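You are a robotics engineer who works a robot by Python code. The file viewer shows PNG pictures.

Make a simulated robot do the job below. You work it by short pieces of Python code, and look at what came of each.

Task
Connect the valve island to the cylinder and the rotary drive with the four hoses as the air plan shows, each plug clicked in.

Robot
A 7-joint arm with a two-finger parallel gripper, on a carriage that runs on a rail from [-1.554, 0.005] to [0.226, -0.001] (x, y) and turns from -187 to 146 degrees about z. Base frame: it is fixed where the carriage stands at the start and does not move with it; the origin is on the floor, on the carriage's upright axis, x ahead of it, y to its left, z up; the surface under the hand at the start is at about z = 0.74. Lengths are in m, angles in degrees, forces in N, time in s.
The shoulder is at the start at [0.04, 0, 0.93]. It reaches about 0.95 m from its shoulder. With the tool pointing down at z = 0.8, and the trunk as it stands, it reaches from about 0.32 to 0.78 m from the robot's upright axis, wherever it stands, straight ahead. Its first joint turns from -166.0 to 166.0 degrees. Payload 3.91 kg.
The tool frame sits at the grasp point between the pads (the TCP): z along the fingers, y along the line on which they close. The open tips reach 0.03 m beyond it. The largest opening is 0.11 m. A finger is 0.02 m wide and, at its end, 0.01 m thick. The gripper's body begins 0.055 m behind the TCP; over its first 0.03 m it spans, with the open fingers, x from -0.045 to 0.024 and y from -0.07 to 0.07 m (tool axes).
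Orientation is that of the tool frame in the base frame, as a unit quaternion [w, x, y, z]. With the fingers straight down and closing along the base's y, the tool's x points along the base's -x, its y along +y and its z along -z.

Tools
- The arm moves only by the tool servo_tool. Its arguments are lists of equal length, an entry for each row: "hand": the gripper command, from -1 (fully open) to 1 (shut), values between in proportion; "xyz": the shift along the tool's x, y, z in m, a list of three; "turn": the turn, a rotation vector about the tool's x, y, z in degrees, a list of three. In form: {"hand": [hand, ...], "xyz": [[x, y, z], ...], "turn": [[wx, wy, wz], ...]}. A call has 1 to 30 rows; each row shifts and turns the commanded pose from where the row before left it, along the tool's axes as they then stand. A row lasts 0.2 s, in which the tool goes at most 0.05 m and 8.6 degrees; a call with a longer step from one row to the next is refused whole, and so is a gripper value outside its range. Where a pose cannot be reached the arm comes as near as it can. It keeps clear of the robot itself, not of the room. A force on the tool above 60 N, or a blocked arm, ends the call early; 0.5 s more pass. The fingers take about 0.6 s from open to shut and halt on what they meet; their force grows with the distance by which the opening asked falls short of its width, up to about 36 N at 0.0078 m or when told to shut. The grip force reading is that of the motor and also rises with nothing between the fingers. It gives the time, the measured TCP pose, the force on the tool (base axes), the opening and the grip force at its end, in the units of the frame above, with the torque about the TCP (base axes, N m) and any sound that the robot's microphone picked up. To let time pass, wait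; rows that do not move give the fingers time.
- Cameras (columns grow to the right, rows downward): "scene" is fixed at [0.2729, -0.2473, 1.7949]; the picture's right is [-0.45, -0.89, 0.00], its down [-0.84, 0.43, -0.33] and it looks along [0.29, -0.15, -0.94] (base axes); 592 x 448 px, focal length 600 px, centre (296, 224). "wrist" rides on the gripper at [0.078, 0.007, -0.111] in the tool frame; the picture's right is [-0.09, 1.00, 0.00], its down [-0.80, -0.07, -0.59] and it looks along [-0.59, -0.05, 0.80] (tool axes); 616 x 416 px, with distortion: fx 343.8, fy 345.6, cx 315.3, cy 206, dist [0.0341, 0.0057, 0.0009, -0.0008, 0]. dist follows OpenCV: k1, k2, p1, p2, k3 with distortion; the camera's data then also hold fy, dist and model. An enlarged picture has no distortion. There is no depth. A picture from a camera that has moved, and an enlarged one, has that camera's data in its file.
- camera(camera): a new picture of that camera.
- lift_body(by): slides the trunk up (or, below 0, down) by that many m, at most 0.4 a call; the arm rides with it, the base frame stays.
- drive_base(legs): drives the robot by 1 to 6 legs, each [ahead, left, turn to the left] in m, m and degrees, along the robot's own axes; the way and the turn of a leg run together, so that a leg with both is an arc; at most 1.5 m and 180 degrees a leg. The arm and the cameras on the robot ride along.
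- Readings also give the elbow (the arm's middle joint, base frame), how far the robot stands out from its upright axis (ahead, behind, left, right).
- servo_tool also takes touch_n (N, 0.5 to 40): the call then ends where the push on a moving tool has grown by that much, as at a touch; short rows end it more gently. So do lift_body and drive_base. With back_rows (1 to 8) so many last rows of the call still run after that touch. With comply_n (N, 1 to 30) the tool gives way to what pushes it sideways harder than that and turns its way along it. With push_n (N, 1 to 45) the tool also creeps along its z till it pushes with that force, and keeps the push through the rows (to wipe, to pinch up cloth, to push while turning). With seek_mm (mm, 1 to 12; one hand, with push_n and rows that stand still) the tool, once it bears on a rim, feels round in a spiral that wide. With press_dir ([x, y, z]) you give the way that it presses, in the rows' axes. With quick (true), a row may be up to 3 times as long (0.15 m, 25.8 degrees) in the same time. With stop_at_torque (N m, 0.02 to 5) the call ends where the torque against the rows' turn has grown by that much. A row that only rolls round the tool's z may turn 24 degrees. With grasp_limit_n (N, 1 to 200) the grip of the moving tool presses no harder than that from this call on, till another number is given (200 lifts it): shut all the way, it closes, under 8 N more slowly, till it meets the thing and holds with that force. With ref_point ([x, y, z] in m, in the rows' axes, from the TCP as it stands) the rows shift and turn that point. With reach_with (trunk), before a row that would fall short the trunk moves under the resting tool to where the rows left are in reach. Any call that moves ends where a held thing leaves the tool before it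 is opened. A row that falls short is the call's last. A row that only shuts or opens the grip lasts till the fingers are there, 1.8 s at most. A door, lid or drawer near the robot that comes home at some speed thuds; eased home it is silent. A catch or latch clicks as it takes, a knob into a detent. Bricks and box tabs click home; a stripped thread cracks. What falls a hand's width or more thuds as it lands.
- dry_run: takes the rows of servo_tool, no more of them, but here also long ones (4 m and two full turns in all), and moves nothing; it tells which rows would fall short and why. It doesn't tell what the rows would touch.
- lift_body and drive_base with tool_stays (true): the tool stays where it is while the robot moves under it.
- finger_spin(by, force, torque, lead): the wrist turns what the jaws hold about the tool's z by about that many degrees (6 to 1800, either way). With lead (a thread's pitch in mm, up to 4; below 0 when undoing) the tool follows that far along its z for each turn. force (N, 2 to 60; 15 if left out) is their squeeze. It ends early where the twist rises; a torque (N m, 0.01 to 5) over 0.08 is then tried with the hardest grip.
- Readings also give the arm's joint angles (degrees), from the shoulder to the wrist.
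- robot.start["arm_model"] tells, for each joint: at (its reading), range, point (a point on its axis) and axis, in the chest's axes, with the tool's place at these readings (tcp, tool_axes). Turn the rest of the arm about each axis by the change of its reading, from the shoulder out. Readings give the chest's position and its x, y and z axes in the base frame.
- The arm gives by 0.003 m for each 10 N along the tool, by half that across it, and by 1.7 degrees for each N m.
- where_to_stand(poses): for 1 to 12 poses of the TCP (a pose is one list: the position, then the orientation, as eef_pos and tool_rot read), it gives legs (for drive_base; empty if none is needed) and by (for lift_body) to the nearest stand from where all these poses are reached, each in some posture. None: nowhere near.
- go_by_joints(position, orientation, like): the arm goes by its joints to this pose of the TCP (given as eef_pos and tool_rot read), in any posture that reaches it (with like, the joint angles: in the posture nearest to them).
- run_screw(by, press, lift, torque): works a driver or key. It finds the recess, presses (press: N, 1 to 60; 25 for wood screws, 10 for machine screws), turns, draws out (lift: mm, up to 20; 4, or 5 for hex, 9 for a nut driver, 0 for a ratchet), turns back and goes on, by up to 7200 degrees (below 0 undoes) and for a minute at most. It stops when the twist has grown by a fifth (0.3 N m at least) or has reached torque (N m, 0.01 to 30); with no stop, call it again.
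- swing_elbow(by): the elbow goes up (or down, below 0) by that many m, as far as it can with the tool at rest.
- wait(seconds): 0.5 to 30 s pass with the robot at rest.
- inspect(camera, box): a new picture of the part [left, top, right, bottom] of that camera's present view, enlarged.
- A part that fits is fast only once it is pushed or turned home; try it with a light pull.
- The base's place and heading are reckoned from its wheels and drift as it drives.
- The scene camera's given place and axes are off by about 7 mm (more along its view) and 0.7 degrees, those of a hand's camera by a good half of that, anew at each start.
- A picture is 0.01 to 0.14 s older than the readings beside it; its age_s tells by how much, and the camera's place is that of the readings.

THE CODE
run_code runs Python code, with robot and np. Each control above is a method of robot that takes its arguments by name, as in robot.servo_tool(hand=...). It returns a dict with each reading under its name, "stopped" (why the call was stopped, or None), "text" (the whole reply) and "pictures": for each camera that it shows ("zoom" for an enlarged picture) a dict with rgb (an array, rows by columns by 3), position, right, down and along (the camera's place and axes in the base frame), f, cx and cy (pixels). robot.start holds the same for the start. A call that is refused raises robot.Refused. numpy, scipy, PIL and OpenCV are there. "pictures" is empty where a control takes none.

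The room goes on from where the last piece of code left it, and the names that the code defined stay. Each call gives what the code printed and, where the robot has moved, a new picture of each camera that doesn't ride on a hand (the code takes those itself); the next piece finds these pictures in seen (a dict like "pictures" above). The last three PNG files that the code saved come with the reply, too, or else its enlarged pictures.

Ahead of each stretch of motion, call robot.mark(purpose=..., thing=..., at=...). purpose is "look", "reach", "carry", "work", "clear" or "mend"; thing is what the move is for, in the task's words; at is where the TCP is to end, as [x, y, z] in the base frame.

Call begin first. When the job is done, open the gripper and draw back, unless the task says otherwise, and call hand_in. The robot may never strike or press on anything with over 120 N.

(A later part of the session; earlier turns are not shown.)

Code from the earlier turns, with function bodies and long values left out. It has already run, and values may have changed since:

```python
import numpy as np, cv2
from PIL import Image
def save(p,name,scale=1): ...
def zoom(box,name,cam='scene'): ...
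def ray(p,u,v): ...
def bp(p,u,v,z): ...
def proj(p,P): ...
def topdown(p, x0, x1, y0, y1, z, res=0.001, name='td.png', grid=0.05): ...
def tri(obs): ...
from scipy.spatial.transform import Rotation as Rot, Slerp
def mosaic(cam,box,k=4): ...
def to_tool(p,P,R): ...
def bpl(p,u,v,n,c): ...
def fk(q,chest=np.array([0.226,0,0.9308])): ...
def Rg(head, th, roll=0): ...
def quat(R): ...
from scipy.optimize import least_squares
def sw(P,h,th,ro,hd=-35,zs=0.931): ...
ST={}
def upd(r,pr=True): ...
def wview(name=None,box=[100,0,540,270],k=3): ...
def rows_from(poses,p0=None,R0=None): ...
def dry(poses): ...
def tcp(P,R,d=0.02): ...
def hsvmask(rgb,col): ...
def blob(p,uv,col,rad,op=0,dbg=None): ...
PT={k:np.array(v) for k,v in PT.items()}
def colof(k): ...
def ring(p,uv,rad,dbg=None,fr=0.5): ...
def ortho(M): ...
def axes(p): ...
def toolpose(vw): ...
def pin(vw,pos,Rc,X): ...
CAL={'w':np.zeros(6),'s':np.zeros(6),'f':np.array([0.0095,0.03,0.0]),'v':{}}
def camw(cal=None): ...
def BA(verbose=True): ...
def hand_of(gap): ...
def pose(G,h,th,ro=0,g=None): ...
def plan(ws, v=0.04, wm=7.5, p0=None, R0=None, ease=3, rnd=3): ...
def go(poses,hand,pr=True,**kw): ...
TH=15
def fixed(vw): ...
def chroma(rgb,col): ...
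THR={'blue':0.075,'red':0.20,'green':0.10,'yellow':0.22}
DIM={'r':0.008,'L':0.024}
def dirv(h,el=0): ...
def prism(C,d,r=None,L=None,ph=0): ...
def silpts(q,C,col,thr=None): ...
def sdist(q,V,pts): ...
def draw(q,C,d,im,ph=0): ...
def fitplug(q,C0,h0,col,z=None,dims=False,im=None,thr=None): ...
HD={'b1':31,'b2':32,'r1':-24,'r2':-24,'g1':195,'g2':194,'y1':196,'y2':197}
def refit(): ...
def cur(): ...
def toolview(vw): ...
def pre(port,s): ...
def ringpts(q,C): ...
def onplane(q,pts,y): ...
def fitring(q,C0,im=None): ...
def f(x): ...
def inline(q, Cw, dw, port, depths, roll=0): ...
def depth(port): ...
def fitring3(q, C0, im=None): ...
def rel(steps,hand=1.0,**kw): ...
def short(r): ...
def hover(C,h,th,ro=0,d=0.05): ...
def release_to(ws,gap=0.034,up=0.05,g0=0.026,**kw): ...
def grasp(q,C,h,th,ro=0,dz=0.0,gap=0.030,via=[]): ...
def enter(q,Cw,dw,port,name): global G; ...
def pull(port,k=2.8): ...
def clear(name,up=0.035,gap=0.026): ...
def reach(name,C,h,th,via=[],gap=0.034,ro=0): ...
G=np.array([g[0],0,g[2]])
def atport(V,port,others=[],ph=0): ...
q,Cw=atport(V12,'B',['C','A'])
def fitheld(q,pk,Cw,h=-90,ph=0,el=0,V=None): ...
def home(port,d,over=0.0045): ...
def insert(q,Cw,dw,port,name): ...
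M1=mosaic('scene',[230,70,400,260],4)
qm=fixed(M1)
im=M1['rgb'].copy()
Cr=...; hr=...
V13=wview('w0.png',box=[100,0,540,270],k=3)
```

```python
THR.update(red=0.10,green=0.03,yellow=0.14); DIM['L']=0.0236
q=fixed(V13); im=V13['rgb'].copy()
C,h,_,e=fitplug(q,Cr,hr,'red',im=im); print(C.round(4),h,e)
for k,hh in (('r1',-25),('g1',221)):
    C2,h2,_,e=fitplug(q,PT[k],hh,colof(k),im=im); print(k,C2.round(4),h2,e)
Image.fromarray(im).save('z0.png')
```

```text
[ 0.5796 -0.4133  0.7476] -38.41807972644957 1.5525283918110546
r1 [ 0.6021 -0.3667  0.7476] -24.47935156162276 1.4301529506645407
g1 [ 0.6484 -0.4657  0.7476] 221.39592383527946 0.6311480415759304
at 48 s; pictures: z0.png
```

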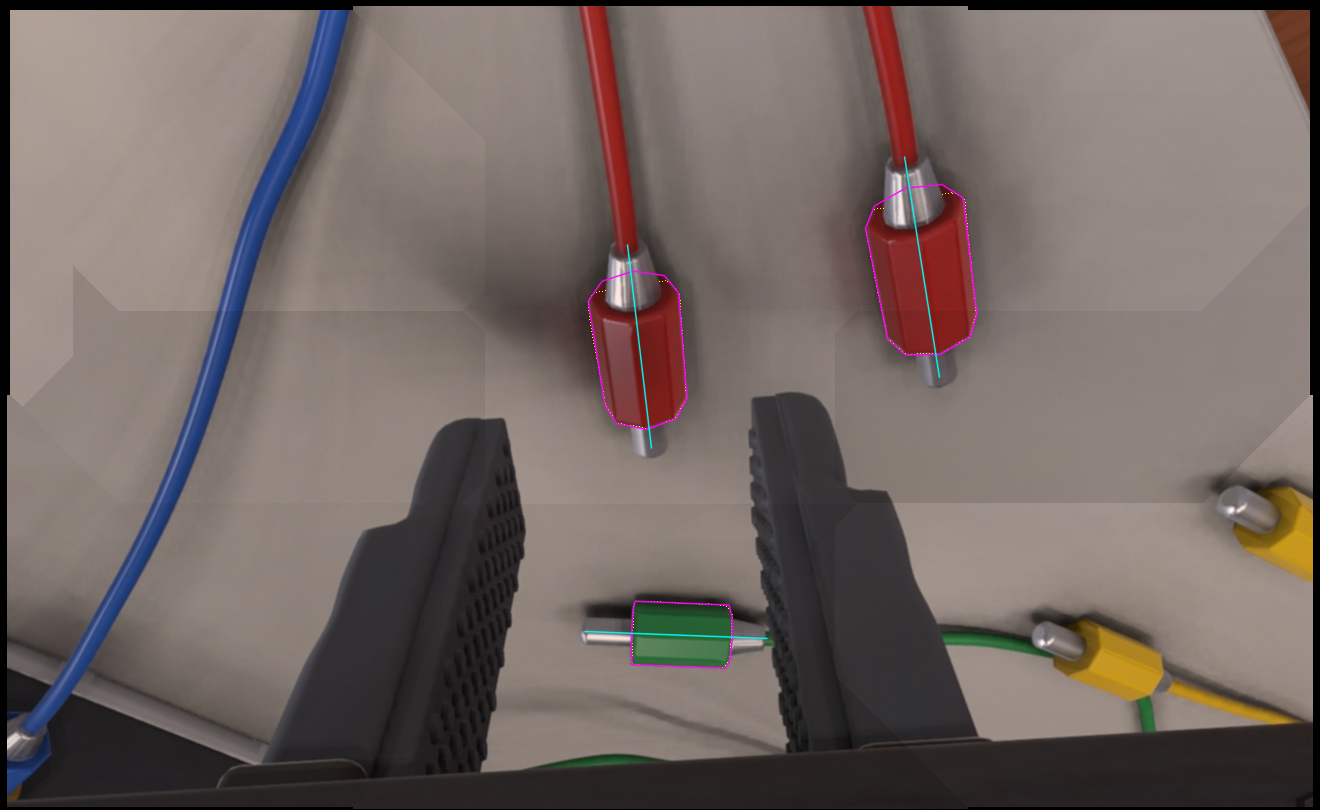

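```python
def inhand(col,C,h,vid):
    global G
    V=wview(None,box=[230,100,410,260],k=4); V['id']=vid
    q=fixed(V); ST['p'],ST['R']=q['TP'],q['TR']; im=V['rgb'].copy()
    g0=q['TR'].T@(C-q['TP'])
    C2,h2,_,e=fitplug(q,C,h,col,im=im); g=q['TR'].T@(C2-q['TP']); print('in hand',g.round(4),'from hover',g0.round(4),round(h2-h,1),round(e,1))
    Image.fromarray(im).save('z0.png')
    if abs(h2-h)>3: g=g0
    assert 0.013<ST['r']['finger_gap']<0.016 and 0.022<g[2]<0.0285
    G=np.array([g[0],0,g[2]]); return V
grasp(q,C,h,TH)
V14=inhand('red',C,h,14)
F=pre('C',0.010)
ws=[pose(C+[0,-0.005,0.05],h-5,TH,g=G),pose(F+[0,0.04,0.012],-88,TH,g=G),pose(F,-90,TH,g=G)]
path=plan(ws,v=0.03,wm=8); path+=[path[-1]]; print(len(path),dry(path))
robot.mark(purpose='carry',thing='red hose plug to valve port C',at=[float(a) for a in ws[-1][0]])
short(go(path,1.0,pr=False))
V15=wview(None,box=[180,60,450,260],k=4); V15['id']=15
q,Cw=atport(V15,'C')
```

```text
lowest corner over table mm 1.7
rows 6 miss mm [ 0.5 -1.9 -0.3] deg [0.1  0.37 0.14] stopped None
time_s: 49.8 | eef_pos: [0.5749, -0.411, 0.7725] | wrist_force: [-0.1, 0.5, -0.2] | mean force: [0.2, -0.02, -0.17] | ft_torque: [0.02, -0.03, -0.04] | finger_gap: 0.0148 | grip_force: 35.9 | joint angles: [32.4, 32.7, -27.1, 114.3, 41.9, 27.4, -51.7]
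in hand [ 0.0015 -0.0002  0.0251] from hover [0.0016 0.0005 0.0251] -0.5 4.2
11 every row is in reach
rows 11 miss mm [ 0.7  0.4 -1.5] deg [-0.03 -0.24  0.03] stopped None
time_s: 52.3 | eef_pos: [0.5832, -0.5572, 0.8028] | wrist_force: [-0.1, -0.8, -0.6] | ft_torque: [0.0, 0.0, -0.01] | finger_gap: 0.0148 | grip_force: 36.2 | joint angles: [27.7, 52.5, -49.4, 84.6, 41.7, 47.8, 4.6]
C [ 0.5825 -0.5974  0.7791] [ 0.5825 -0.5969  0.7795] [0.01004 0.00596] 0.74
port [ 0.5825 -0.5973  0.7795] seen [ 0.5825 -0.5973  0.7794] [ 0.5825 -0.5971  0.7796]
plug [ 0.5827 -0.5617  0.7789]
at 52 s; pictures: scene, z0.png, z1.png
```

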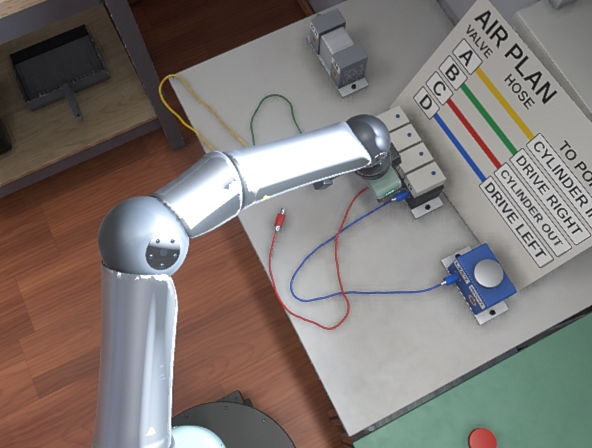

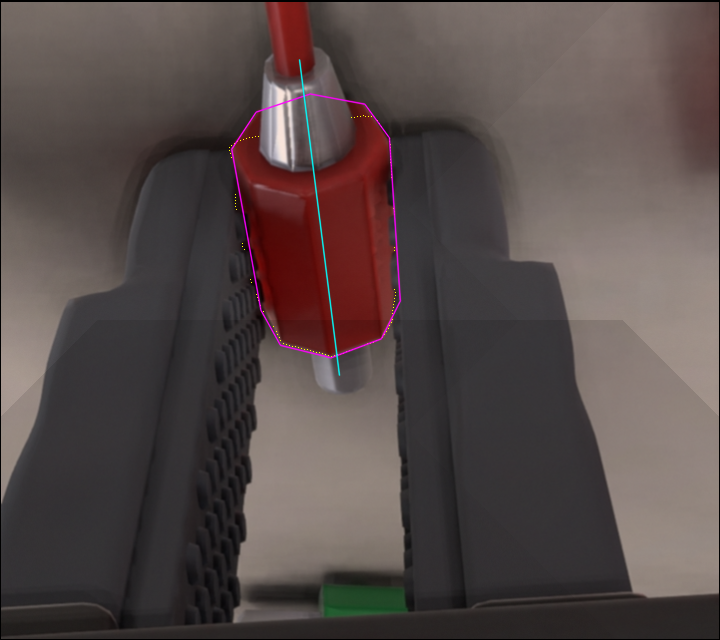

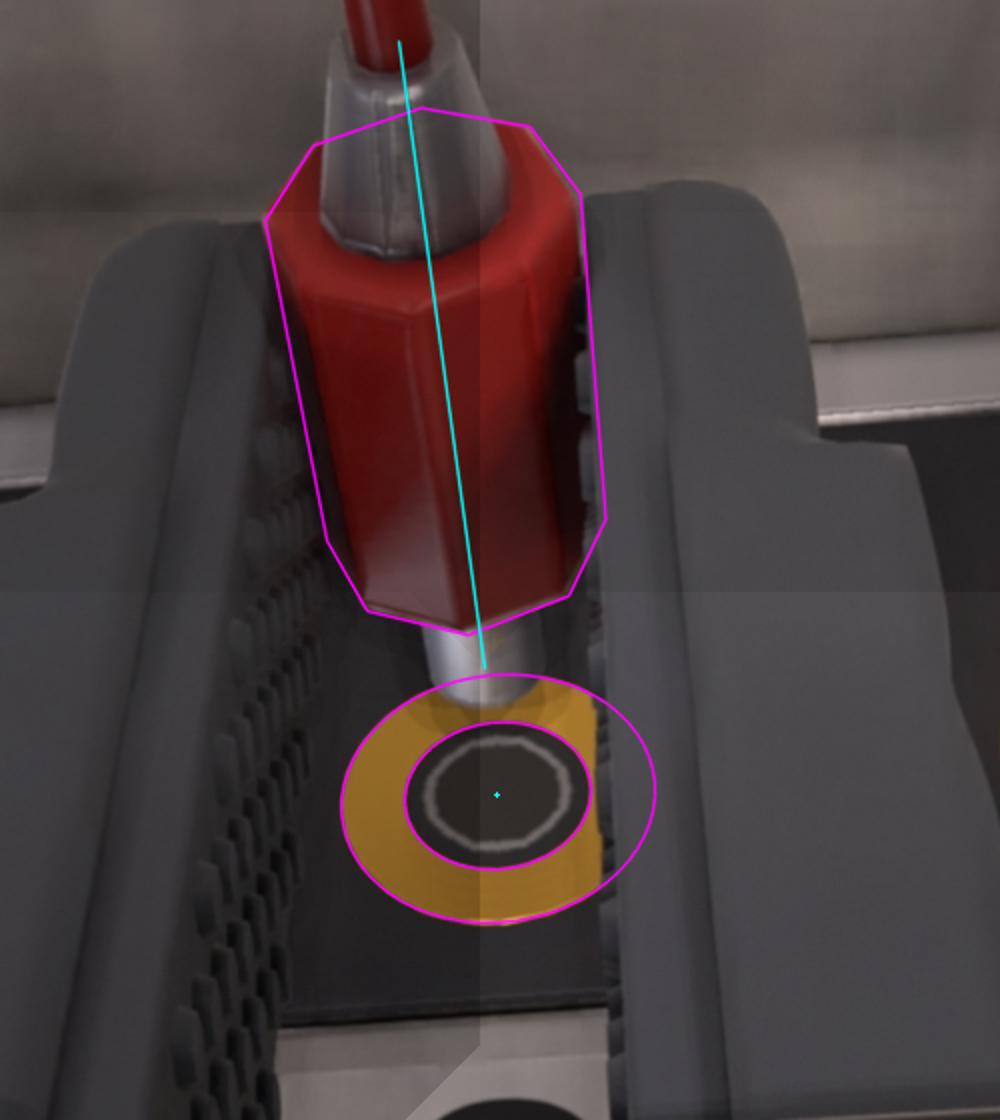

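```python
Z=insert(q,Cw+[0,0,0.0005],dirv(-90),'C','red hose plug into valve port C')
```

```text
rows 5 miss mm [0.4 0.8 1.3] deg [-0.09  0.02  0.03] stopped stopped in row 5: the force on the tool changed by as much as was asked; the commanded pose now lies on the row's line, as far along as the tool got
time_s: 54.3 | eef_pos: [0.5828, -0.5722, 0.8049] | wrist_force: [-0.4, 0.1, -0.1] | ft_torque: [0.01, 0.02, -0.01] | finger_gap: 0.0148 | grip_force: 35.6 | joint angles: [29.8, 53.9, -49.0, 81.2, 41.5, 49.3, 4.8] | stopped in row 5: the force on the tool changed by as much as was asked; the commanded pose now lies on the row's line, as far along as the tool got
dx, depth, dz [0.1 4.6 0.7]
at 54 s; pictures: scene, z0.png
```

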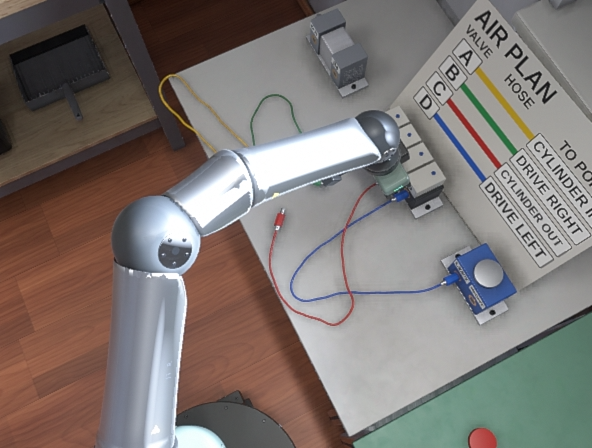

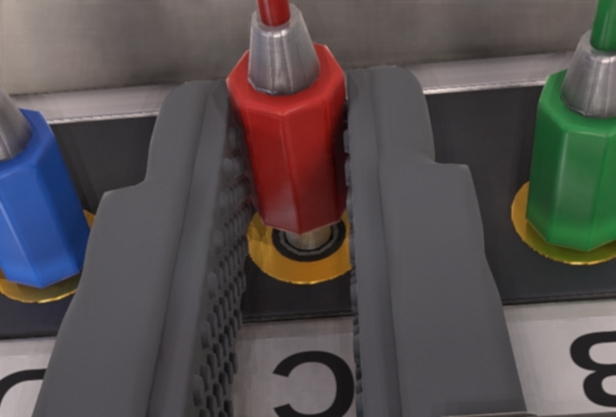

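```python
r=home('C',depth('C'))
if 'snap' in r['text']: pull('C')
Z=zoom([255,110,375,250],'z0.png',cam='wrist')
```

```text
time_s: 55.9 | eef_pos: [0.5819, -0.5793, 0.8044] | wrist_force: [-2.2, 15.6, 0.4] | ft_torque: [0.36, -0.02, -0.1] | finger_gap: 0.0148 | grip_force: 35.6 | joint angles: [31.5, 55.0, -48.6, 78.4, 41.3, 51.4, 5.4] | heard: snap
dx, depth, dz [-0.3 11.2  0.9]
time_s: 56.8 | eef_pos: [0.5818, -0.5788, 0.804] | wrist_force: [1.5, -2.4, 0.1] | mean force: [2.23, -2.65, 0.97] | ft_torque: [-0.1, -0.04, 0.01] | finger_gap: 0.0148 | grip_force: 35.9 | joint angles: [30.8, 54.5, -48.6, 79.8, 41.5, 49.6, 5.0]
dx, depth, dz [-0.5 11.6  0.3]
at 57 s; pictures: scene, z0.png
```

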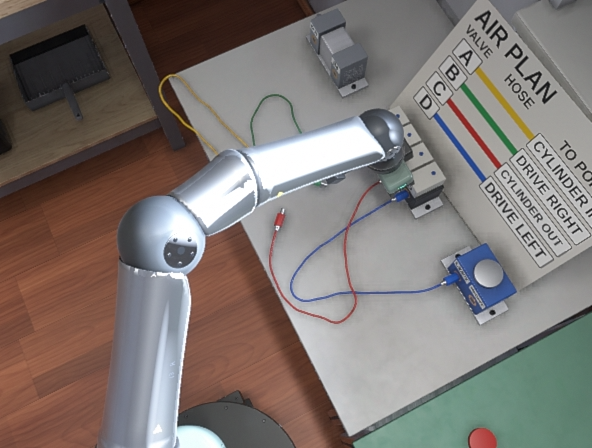

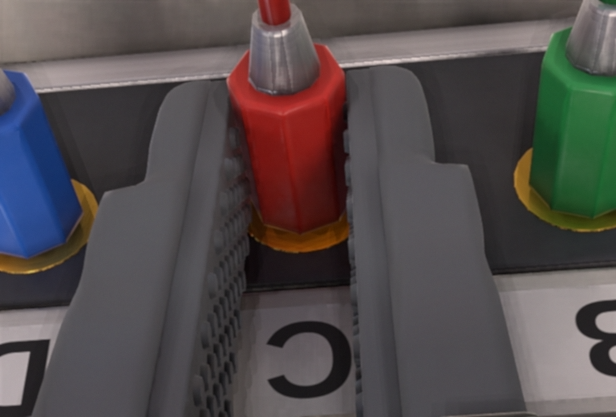

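```python
r=rel([[0,0.0012,0]]+[[0,0,0]]*2); print(depth('C'))
Z=zoom([255,110,375,250],'z0.png',cam='wrist')
assert r['wrist_force'][1]<-3
clear('red hose plug in valve port C')
Vc=wview('z1.png',box=[170,0,470,200],k=4)
Cg=np.array([0.6487,-0.466,CAL['g'][0]])
reach('second green hose plug',Cg,221.3,TH,via=[pose([0.615,-0.52,0.83],-113,TH)])
V16=wview('w0.png',box=[100,0,540,270],k=3); V16['id']=16
```

```text
time_s: 57.5 | eef_pos: [0.5825, -0.5789, 0.8037] | wrist_force: [3.3, -6.4, 1.4] | mean force: [3.15, -6.92, 0.58] | ft_torque: [-0.12, -0.06, 0.07] | finger_gap: 0.0148 | grip_force: 35.9 | joint angles: [30.7, 54.3, -48.6, 80.2, 41.5, 49.0, 4.8]
[-0.5 11.8 -0.1]
rows 5 miss mm [-1.2  2.  -0.6] deg [ 0.67  0.42 -0.57] stopped None
time_s: 59.0 | eef_pos: [0.5803, -0.5693, 0.8366] | wrist_force: [0.9, -0.7, -0.3] | ft_torque: [0.02, -0.02, 0.03] | finger_gap: 0.0258 | grip_force: 0.0 | joint angles: [29.1, 51.3, -50.4, 80.6, 39.2, 52.4, 6.5]
every row is in reach
rows 8 miss mm [ 1.2  2.4 -0.4] deg [ 0.   -0.02 -0.08] stopped None
time_s: 61.4 | eef_pos: [0.6647, -0.4506, 0.8206] | wrist_force: [-0.8, -0.7, -0.4] | ft_torque: [-0.02, -0.01, -0.01] | finger_gap: 0.0395 | grip_force: 0.0 | joint angles: [8.0, 60.5, -64.8, 81.3, 41.0, 66.5, 66.5]
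at 61 s; pictures: scene, z0.png, z1.png, w0.png
```

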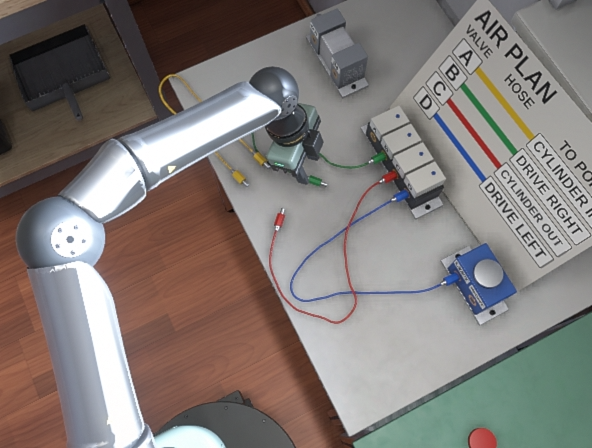

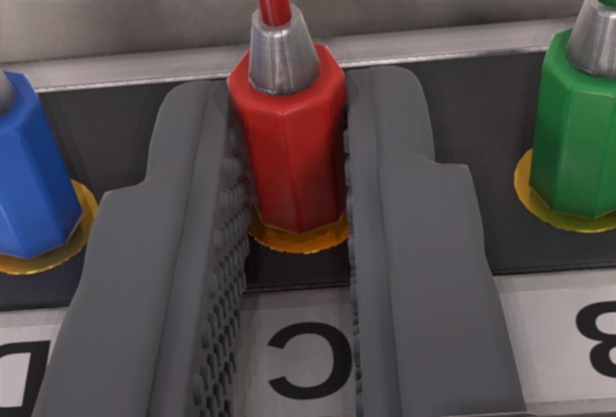

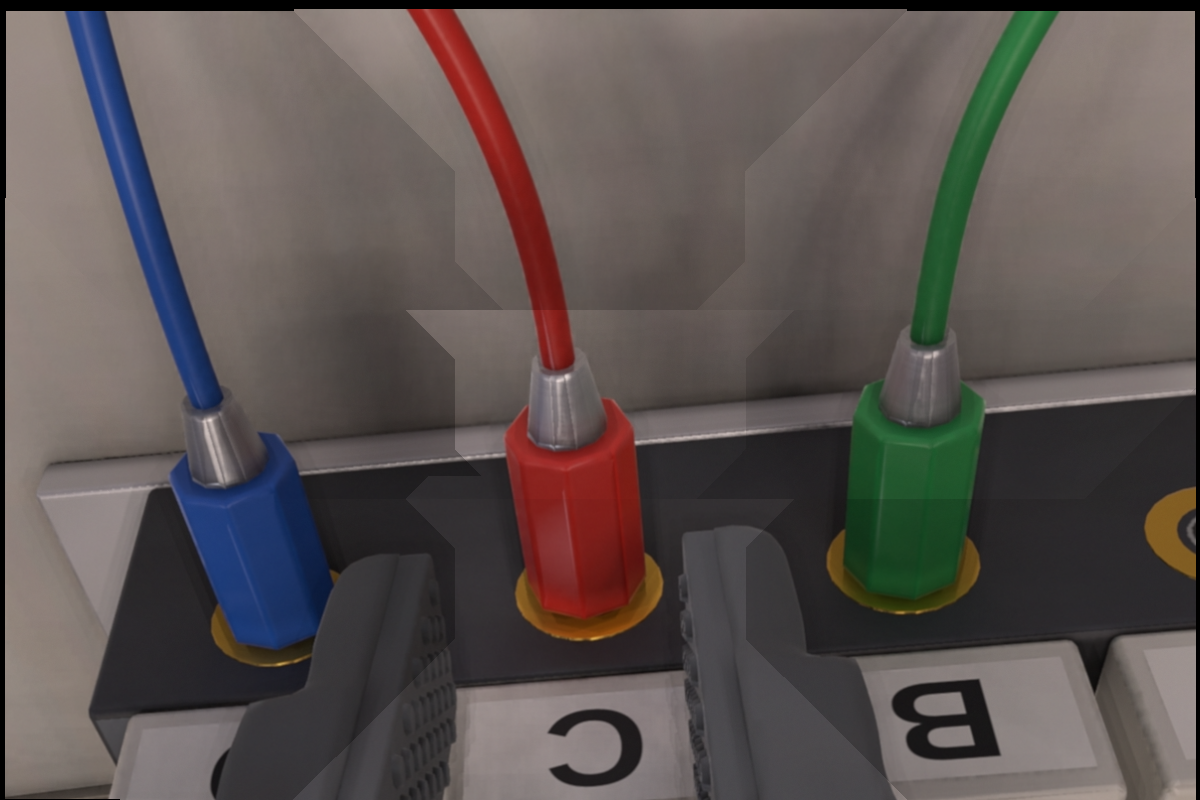

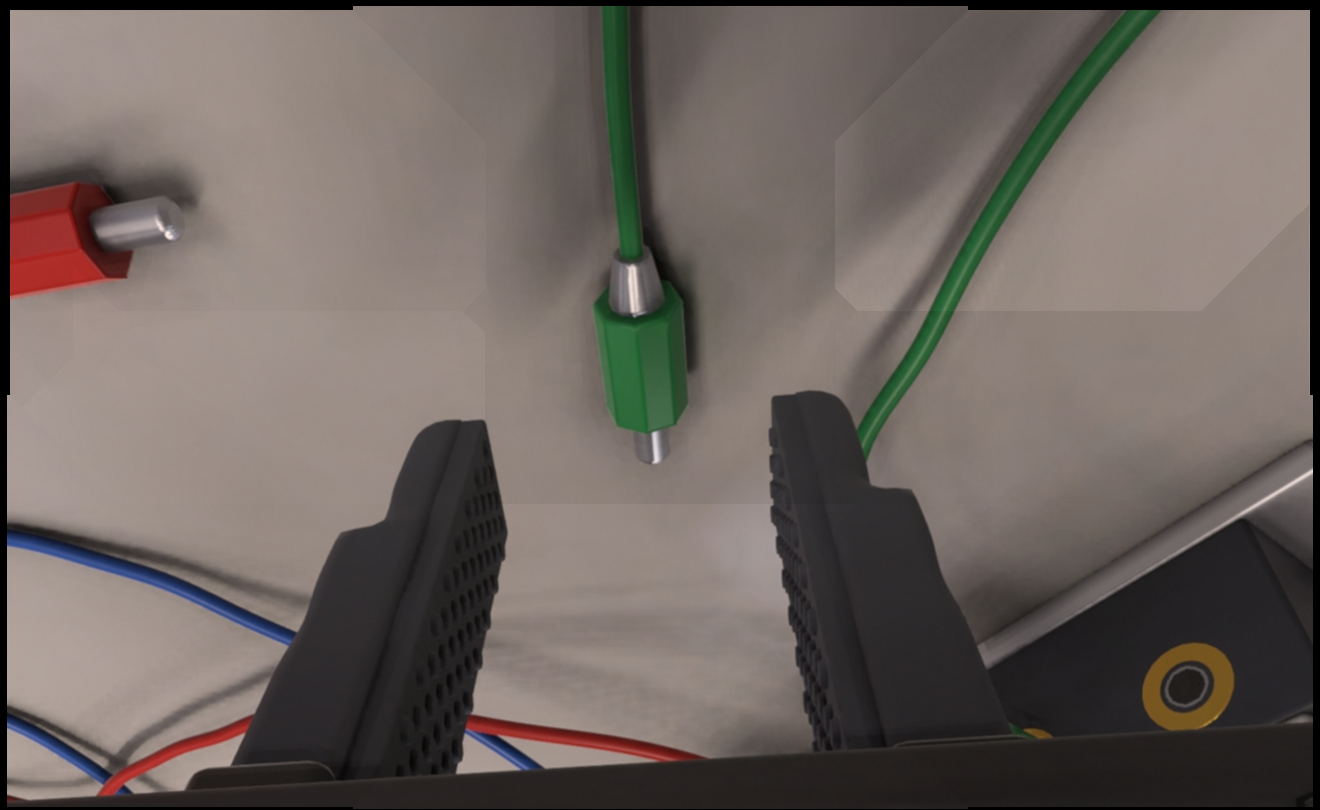

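```python
Vc['id']=99; qc=fixed(Vc); im=Vc['rgb'].copy()
for k,col in (('D','blue'),('C','red'),('B','green')):
    Cr_,C3,rr,inl=fitring3(qc,PT[k]); 
    pts=silpts(qc,PT[k]+[0,0.012,0],col,thr={'blue':0.11,'red':0.24,'green':0.04}[col])
    f=lambda x: sdist(qc,prism(np.array([x[0],x[1],Cr_[2]]),dirv(x[2]*1000)),pts)
    s=least_squares(f,[PT[k][0],PT[k][1]+0.012,-0.09],loss='cauchy',f_scale=0.7,x_scale=0.001)
    print(k,'ring',Cr_.round(4),rr.round(4),'plug',s.x.round(4),'stand-off mm',round((s.x[1]-Cr_[1])*1000,2)); draw(qc,np.array([s.x[0],s.x[1],Cr_[2]]),dirv(s.x[2]*1000),im)
Image.fromarray(im[280:700,130:1030]).resize((1350,630)).save('z0.png')
Z=zoom([362,145,422,210],'z1.png')
Z=zoom([260,170,460,335],'z2.png')
```

```text
D ring [ 0.5395 -0.5972  0.7794] [0.0111 0.0079] plug [ 0.5387 -0.5852 -0.09  ] stand-off mm 11.96
C ring [ 0.5811 -0.5973  0.7802] [0.0101 0.006 ] plug [ 0.581  -0.5859 -0.0897] stand-off mm 11.48
B ring [ 0.6232 -0.5974  0.7803] [0.0102 0.007 ] plug [ 0.6232 -0.5859 -0.0892] stand-off mm 11.41
at 61 s; pictures: z0.png, z1.png, z2.png
```

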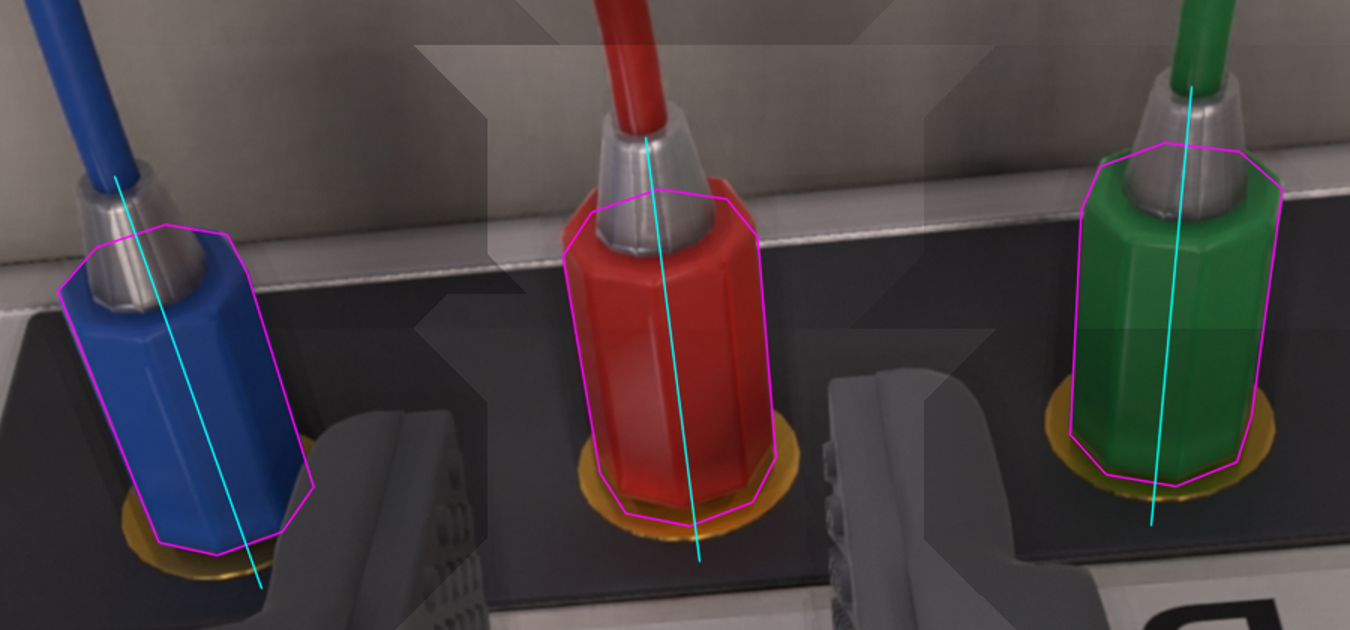

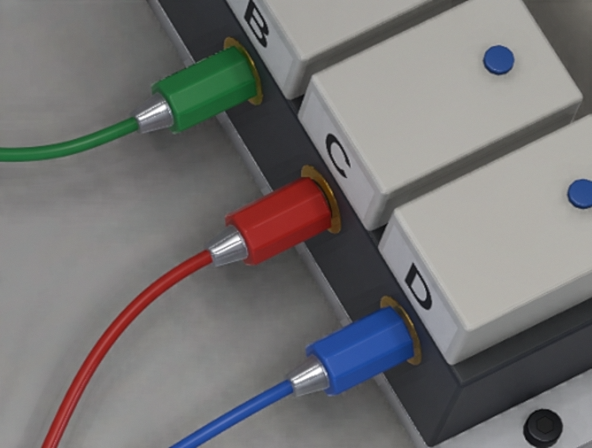

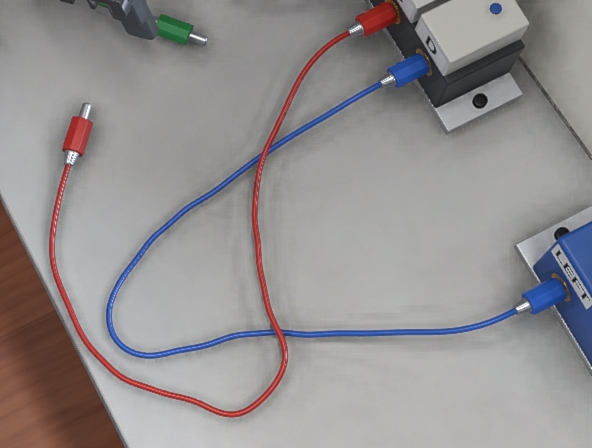

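```python
q=fixed(V16); C,h,_,e=fitplug(q,Cg,221.3,'green'); print(C.round(4),h,e)
def grasp(q,C,h,th,ro=0,dz=0.0,gap=0.030,via=[],back=0.0018):
    ST['p'],ST['R']=q['TP'],q['TR']
    p,R=pose(C+[0,0,dz]-back*dirv(h),h,th,ro)
    print('lowest corner over table mm',round(1000*(min((p+R@[0.0095,sy*0.02,0.03])[2] for sy in (1,-1))-(C[2]-0.008)),1))
    path=plan(via+[(p-0.02*R[:,2],R),(p,R)],v=0.02,ease=2)
    n=len(path); path+=[(p,R)]*2
    r=go(path,[hand_of(gap)]*n+[hand_of(0.021),1.0],pr=False); short(r); return r
grasp(q,C,h,TH)
V17=inhand('green',C,h,17)
F=pre('RIGHT',0.010)
ws=[pose(C+[-0.01,0,0.09],h+3,TH,g=G),pose([0.45,-0.48,0.85],250,TH,g=G),pose(F+[0,0.045,0.04],268,TH,g=G),pose(F+[0,0.02,0.002],270,TH,g=G),pose(F,-90,TH,g=G)]
path=plan(ws,v=0.035,wm=8); path+=[path[-1]]; print(len(path),dry(path))
robot.mark(purpose='carry',thing='green hose plug to drive port RIGHT',at=[float(a) for a in ws[-1][0]])
short(go(path,1.0,pr=False))
V18=wview(None,box=[180,60,450,260],k=4); V18['id']=18
q,Cw=atport(V18,'RIGHT')
```

```text
[ 0.6484 -0.4661  0.7476] 219.9161447045269 1.3765860441367643
lowest corner over table mm 1.7
rows 6 miss mm [ 1.4 -0.1 -0.3] deg [-0.45  0.13  0.13] stopped None
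time_s: 63.6 | eef_pos: [0.6563, -0.4608, 0.7724] | wrist_force: [0.7, 0.0, 0.2] | mean force: [-0.03, 0.14, -0.08] | ft_torque: [-0.01, -0.01, 0.0] | finger_gap: 0.0146 | grip_force: 36.2 | joint angles: [9.9, 63.9, -62.0, 82.5, 43.3, 61.6, 66.6]
in hand [-0.0022 -0.0003  0.0256] from hover [-0.0026 -0.0007  0.0257] -2.6 9.8
17 every row is in reach
rows 17 miss mm [-0.8 -3.1 -0.5] deg [0.54 0.01 0.08] stopped None
time_s: 67.2 | eef_pos: [0.3191, -0.5564, 0.8027] | wrist_force: [0.3, -0.4, -0.2] | ft_torque: [0.01, 0.0, 0.04] | finger_gap: 0.0146 | grip_force: 35.8 | joint angles: [51.3, 39.3, -43.8, 104.6, 43.5, 37.1, -28.1]
RIGHT [ 0.3196 -0.5969  0.7789] [ 0.3196 -0.5963  0.7794] [0.00997 0.00605] 0.77
port [ 0.3197 -0.5969  0.779 ] seen [ 0.3197 -0.5969  0.779 ] [ 0.3198 -0.5963  0.7794]
plug [ 0.3191 -0.5655  0.7784]
at 67 s; pictures: scene, z0.png, z1.png
```

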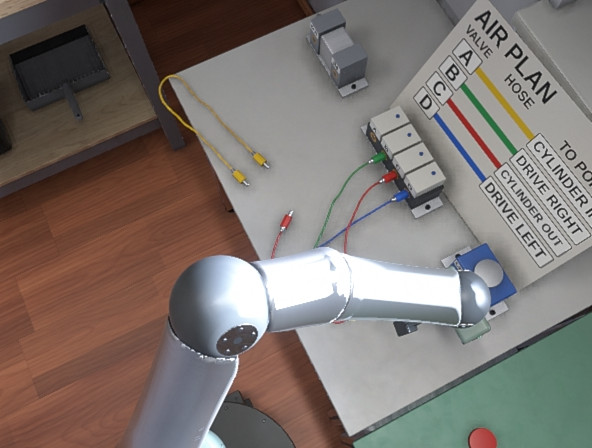

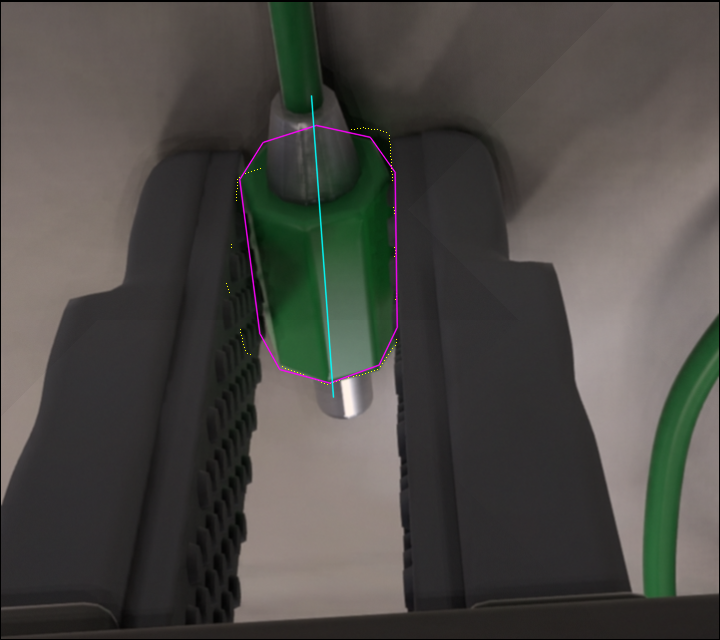

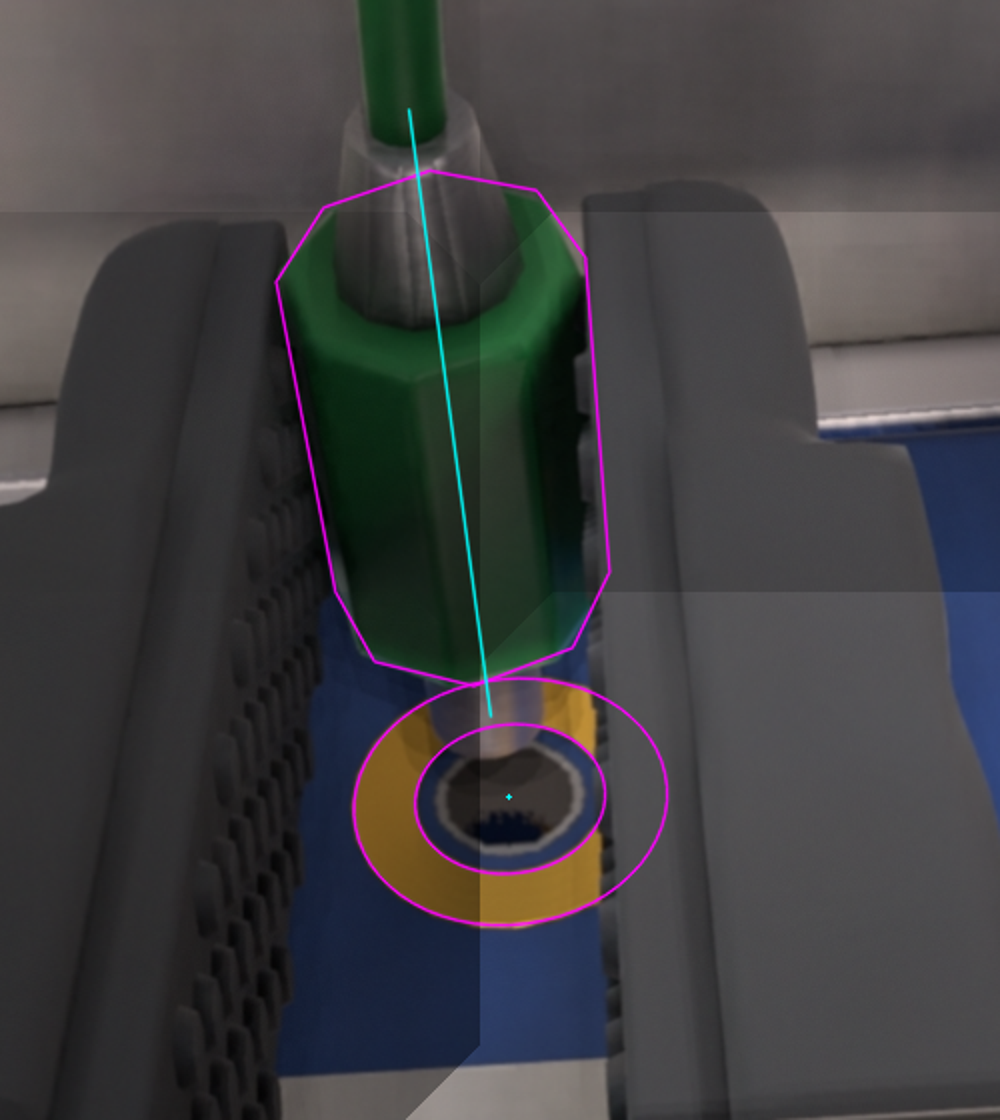

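```python
Cf,hf,ef=fitheld(q,{(0,2):(466,684),(0,3):(360,655),(1,4):(279,280),(1,2):(416,380),(1,7):(548,200)},Cw)
Z=insert(q,np.array([Cw[0],Cf[1],Cw[2]+0.0005]),dirv(-90),'RIGHT','green hose plug into drive port RIGHT')
```

```text
fit [ 0.3191 -0.566   0.7781] [-90.2  -0.6   4.9] res [-2.5  1.2  2.9  0.1 -0.4 -1.8  1.   1.  -0.9 -0.3 -0.6 -0.6] in tool [-0.0026  0.      0.026 ]
rows 5 miss mm [1.  1.2 0.7] deg [ 0.15 -0.16 -0.11] stopped None
time_s: 68.6 | eef_pos: [0.3208, -0.5674, 0.8034] | wrist_force: [-0.3, 2.9, 1.1] | ft_torque: [0.01, 0.05, -0.02] | finger_gap: 0.0146 | grip_force: 36.1 | joint angles: [51.9, 40.5, -43.7, 102.4, 43.3, 38.4, -27.2]
dx, depth, dz [0.5 4.  0.2]
time_s: 70.1 | eef_pos: [0.3189, -0.577, 0.8033] | wrist_force: [-1.7, 11.0, 0.6] | ft_torque: [0.22, 0.03, 0.02] | finger_gap: 0.0146 | grip_force: 35.7 | joint angles: [52.8, 41.9, -43.6, 99.7, 42.9, 40.3, -26.4] | heard: snap
dx, depth, dz [-0.5 13.9  0.2]
time_s: 71.0 | eef_pos: [0.3189, -0.5767, 0.8029] | wrist_force: [-1.0, -3.3, -0.8] | mean force: [-0.8, -2.68, -0.53] | ft_torque: [-0.04, 0.02, -0.04] | finger_gap: 0.0146 | grip_force: 35.5 | joint angles: [52.7, 41.4, -43.5, 100.6, 43.3, 38.9, -26.9]
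dx, depth, dz [-0.4 13.4 -0.4]
at 71 s; pictures: scene, z0.png
```

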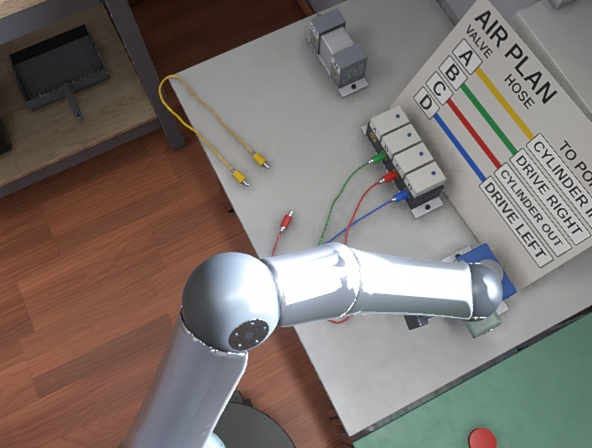

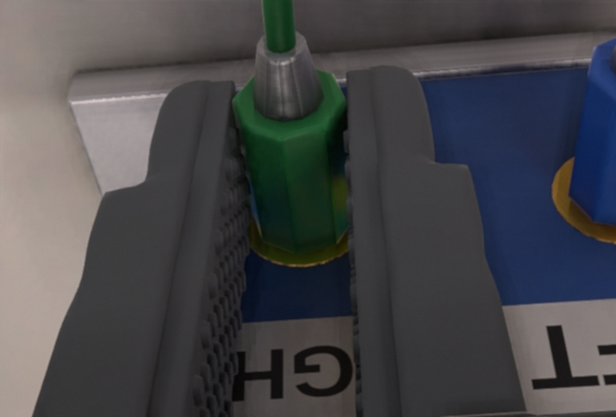

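```python
M2=mosaic('scene',[190,110,340,250],4); qm=fixed(M2); im=M2['rgb'].copy()
for k in ('y1','y2'):
    C2,h2,_,e=fitplug(qm,PT[k],HD[k],colof(k),im=im); print(k,C2.round(4),PT[k].round(4),h2,e)
Cy,hy=C2,h2
Image.fromarray(im).save('z0.png')
def pull(port,k=2.45):
    f=ST['r']['wrist_force'][1]; L=(f+4.5)/k/1000
    r=rel([[0,L/2,0]]*2+[[0,0,0]]*2); print('dx, depth, dz',depth(port)); return r
clear('green hose plug in drive port RIGHT')
Vd=wview('z1.png',box=[170,0,470,200],k=4)
reach('yellow hose plug',Cy,hy,TH,via=[pose([0.40,-0.53,0.85],260,TH),pose([0.68,-0.42,0.84],208,TH)])
V19=wview('w0.png',box=[100,0,540,270],k=3); V19['id']=19
```

```text
y1 [ 0.7217 -0.3433  0.7476] [ 0.7213 -0.3422  0.7476] 196.6358109130819 0.47029528515874575
y2 [ 0.7362 -0.3932  0.7476] [ 0.7366 -0.394   0.7476] 196.55389087961402 0.5290285506336846
rows 5 miss mm [1.3 1.6 0.5] deg [-0.05 -0.03  0.02] stopped None
time_s: 72.4 | eef_pos: [0.3208, -0.5675, 0.8366] | wrist_force: [-0.8, -0.1, 0.1] | ft_torque: [0.04, 0.0, -0.01] | finger_gap: 0.0254 | grip_force: 0.0 | joint angles: [50.1, 37.9, -46.4, 101.1, 39.9, 41.7, -24.4]
every row is in reach
rows 15 miss mm [-1.1  1.4  0.6] deg [-0.1  0.1  0.4] stopped None
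time_s: 75.9 | eef_pos: [0.754, -0.3862, 0.8216] | wrist_force: [-0.4, -0.7, 1.0] | ft_torque: [0.02, 0.02, 0.0] | finger_gap: 0.0337 | grip_force: 0.2 | joint angles: [4.6, 67.1, -67.0, 66.6, 44.5, 82.7, 101.8]
at 76 s; pictures: scene, z0.png, z1.png, w0.png
```

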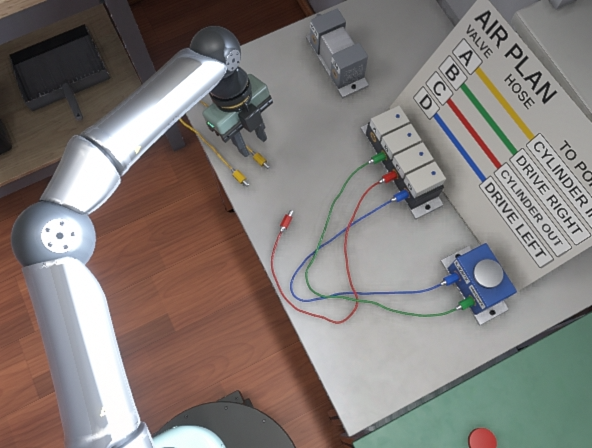

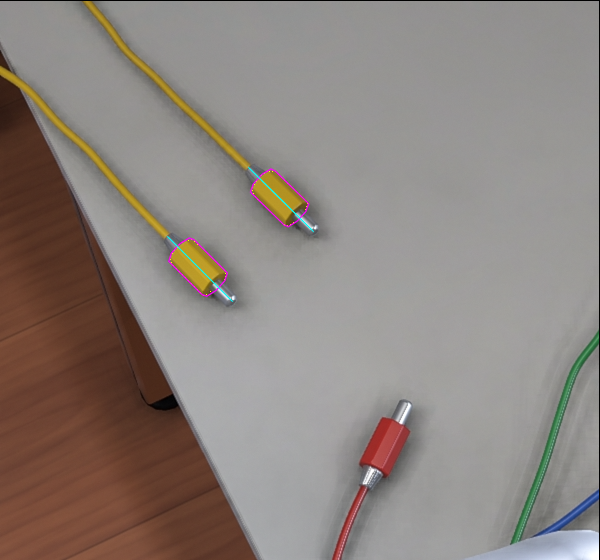

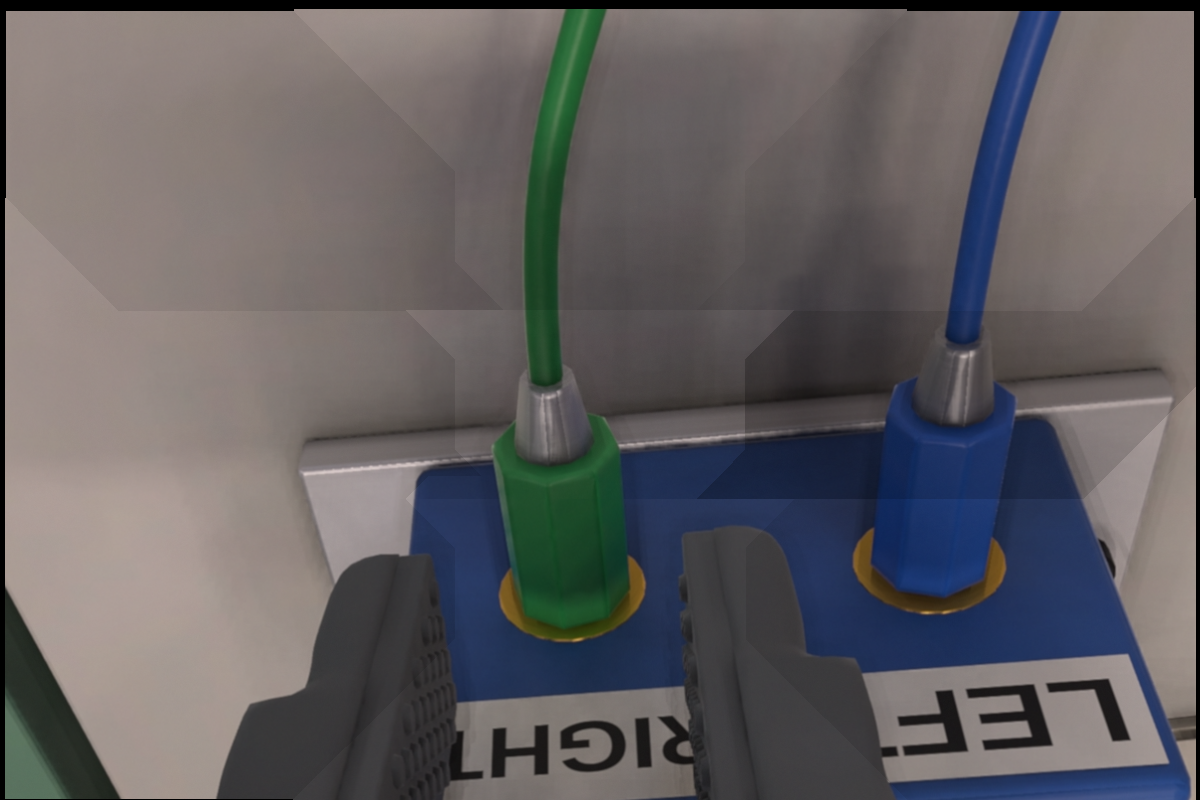

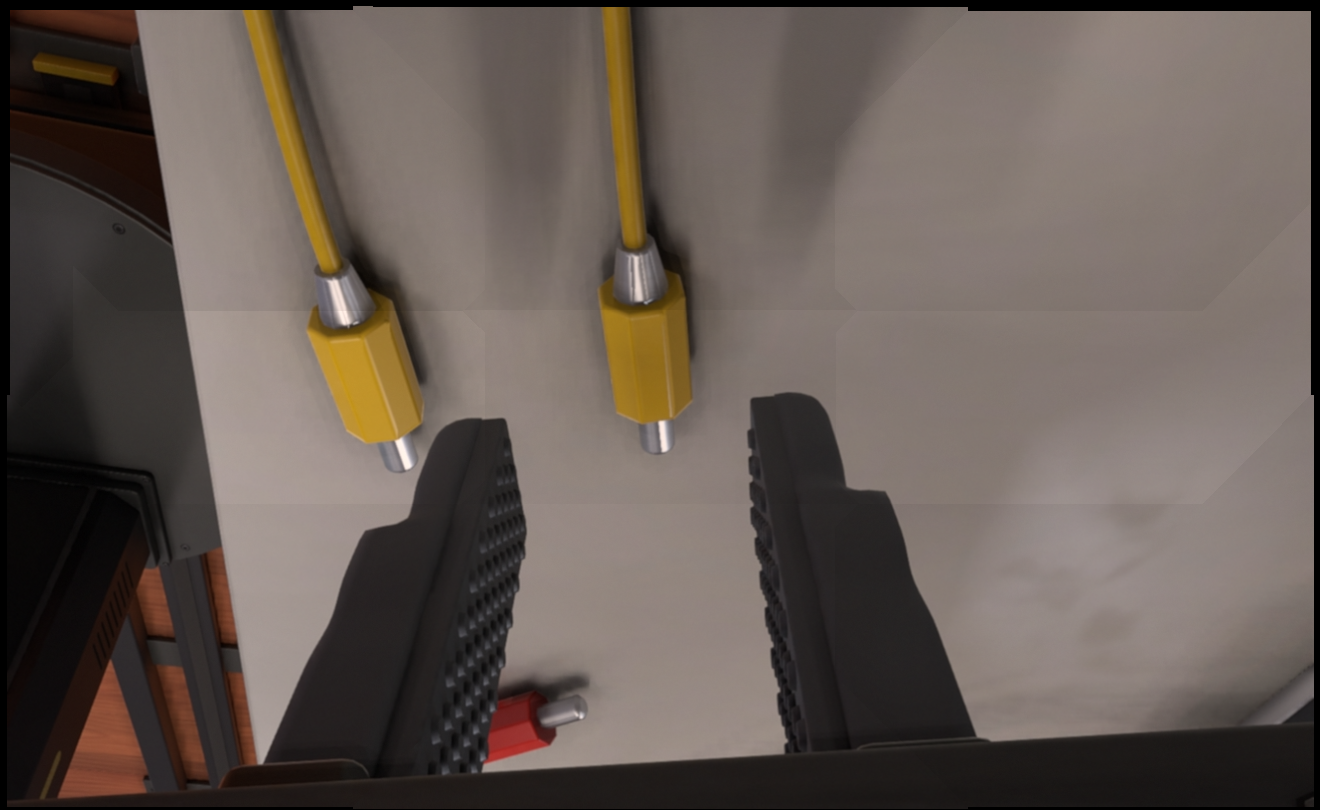

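```python
q=fixed(V19)
C2,h2,_,e=fitplug(q,Cy,hy,'yellow'); print('y2',C2.round(4),h2,e)
C,h,_,e=fitplug(q,np.array([0.7217,-0.3433,0.7476]),196.6,'yellow'); print('y1',C.round(4),h,e)
assert np.linalg.norm(C[:2]-[0.7217,-0.3433])<0.003
h=196.6
robot.mark(purpose='reach',thing='yellow hose plug',at=[float(a) for a in pose(C,h,TH)[0]])
grasp(q,C,h,TH,via=[hover(C,h,TH,d=0.04)],gap=0.032)
THR['yellow']=0.2
V20=inhand('yellow',C,h,20)
RO=22
F=pre('IN',0.011)
ws=[pose(C+[0.003,-0.01,0.06],h+4,TH,g=G),pose([0.79,-0.46,0.815],242,TH,12,g=G),pose(F+[0,0.03,0.004],270,TH,RO,g=G),pose(F,-90,TH,RO,g=G)]
path=plan(ws,v=0.03,wm=8); path+=[path[-1]]; t=dry(path); print(len(path),t)
assert 'every row' in t
robot.mark(purpose='carry',thing='yellow hose plug to cylinder port IN',at=[float(a) for a in ws[-1][0]])
short(go(path,1.0,pr=False))
V21=wview('w0.png',box=[180,60,450,260],k=4); V21['id']=21
```

```text
y2 [ 0.7354 -0.3938  0.7476] 196.32770463907337 1.8447267528896136
y1 [ 0.7208 -0.3434  0.7476] 192.8462525541364 2.978033674635282
lowest corner over table mm 1.7
rows 8 miss mm [0.1 0.9 0.9] deg [-0.13 -0.15 -0.11] stopped None
time_s: 78.5 | eef_pos: [0.7291, -0.3401, 0.7736] | wrist_force: [-0.4, 1.2, -0.3] | mean force: [0.41, 0.01, 0.11] | ft_torque: [0.02, 0.01, -0.01] | finger_gap: 0.0145 | grip_force: 36.2 | joint angles: [-3.6, 66.8, -66.4, 81.8, 46.9, 73.7, 99.4]
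in hand [-0.0021 -0.0004  0.027 ] from hover [-0.0025  0.0007  0.0271] -0.0 5.6
15 every row is in reach
rows 15 miss mm [ 0.1 -2.8 -0.1] deg [-0.05  0.29 -0.03] stopped None
time_s: 81.7 | eef_pos: [0.8092, -0.5557, 0.8035] | wrist_force: [0.0, 0.7, -0.6] | ft_torque: [-0.01, -0.02, 0.01] | finger_gap: 0.0145 | grip_force: 35.8 | joint angles: [28.9, 64.1, -42.2, 55.9, 55.5, 49.8, 20.2]
at 82 s; pictures: scene, z0.png, w0.png
```

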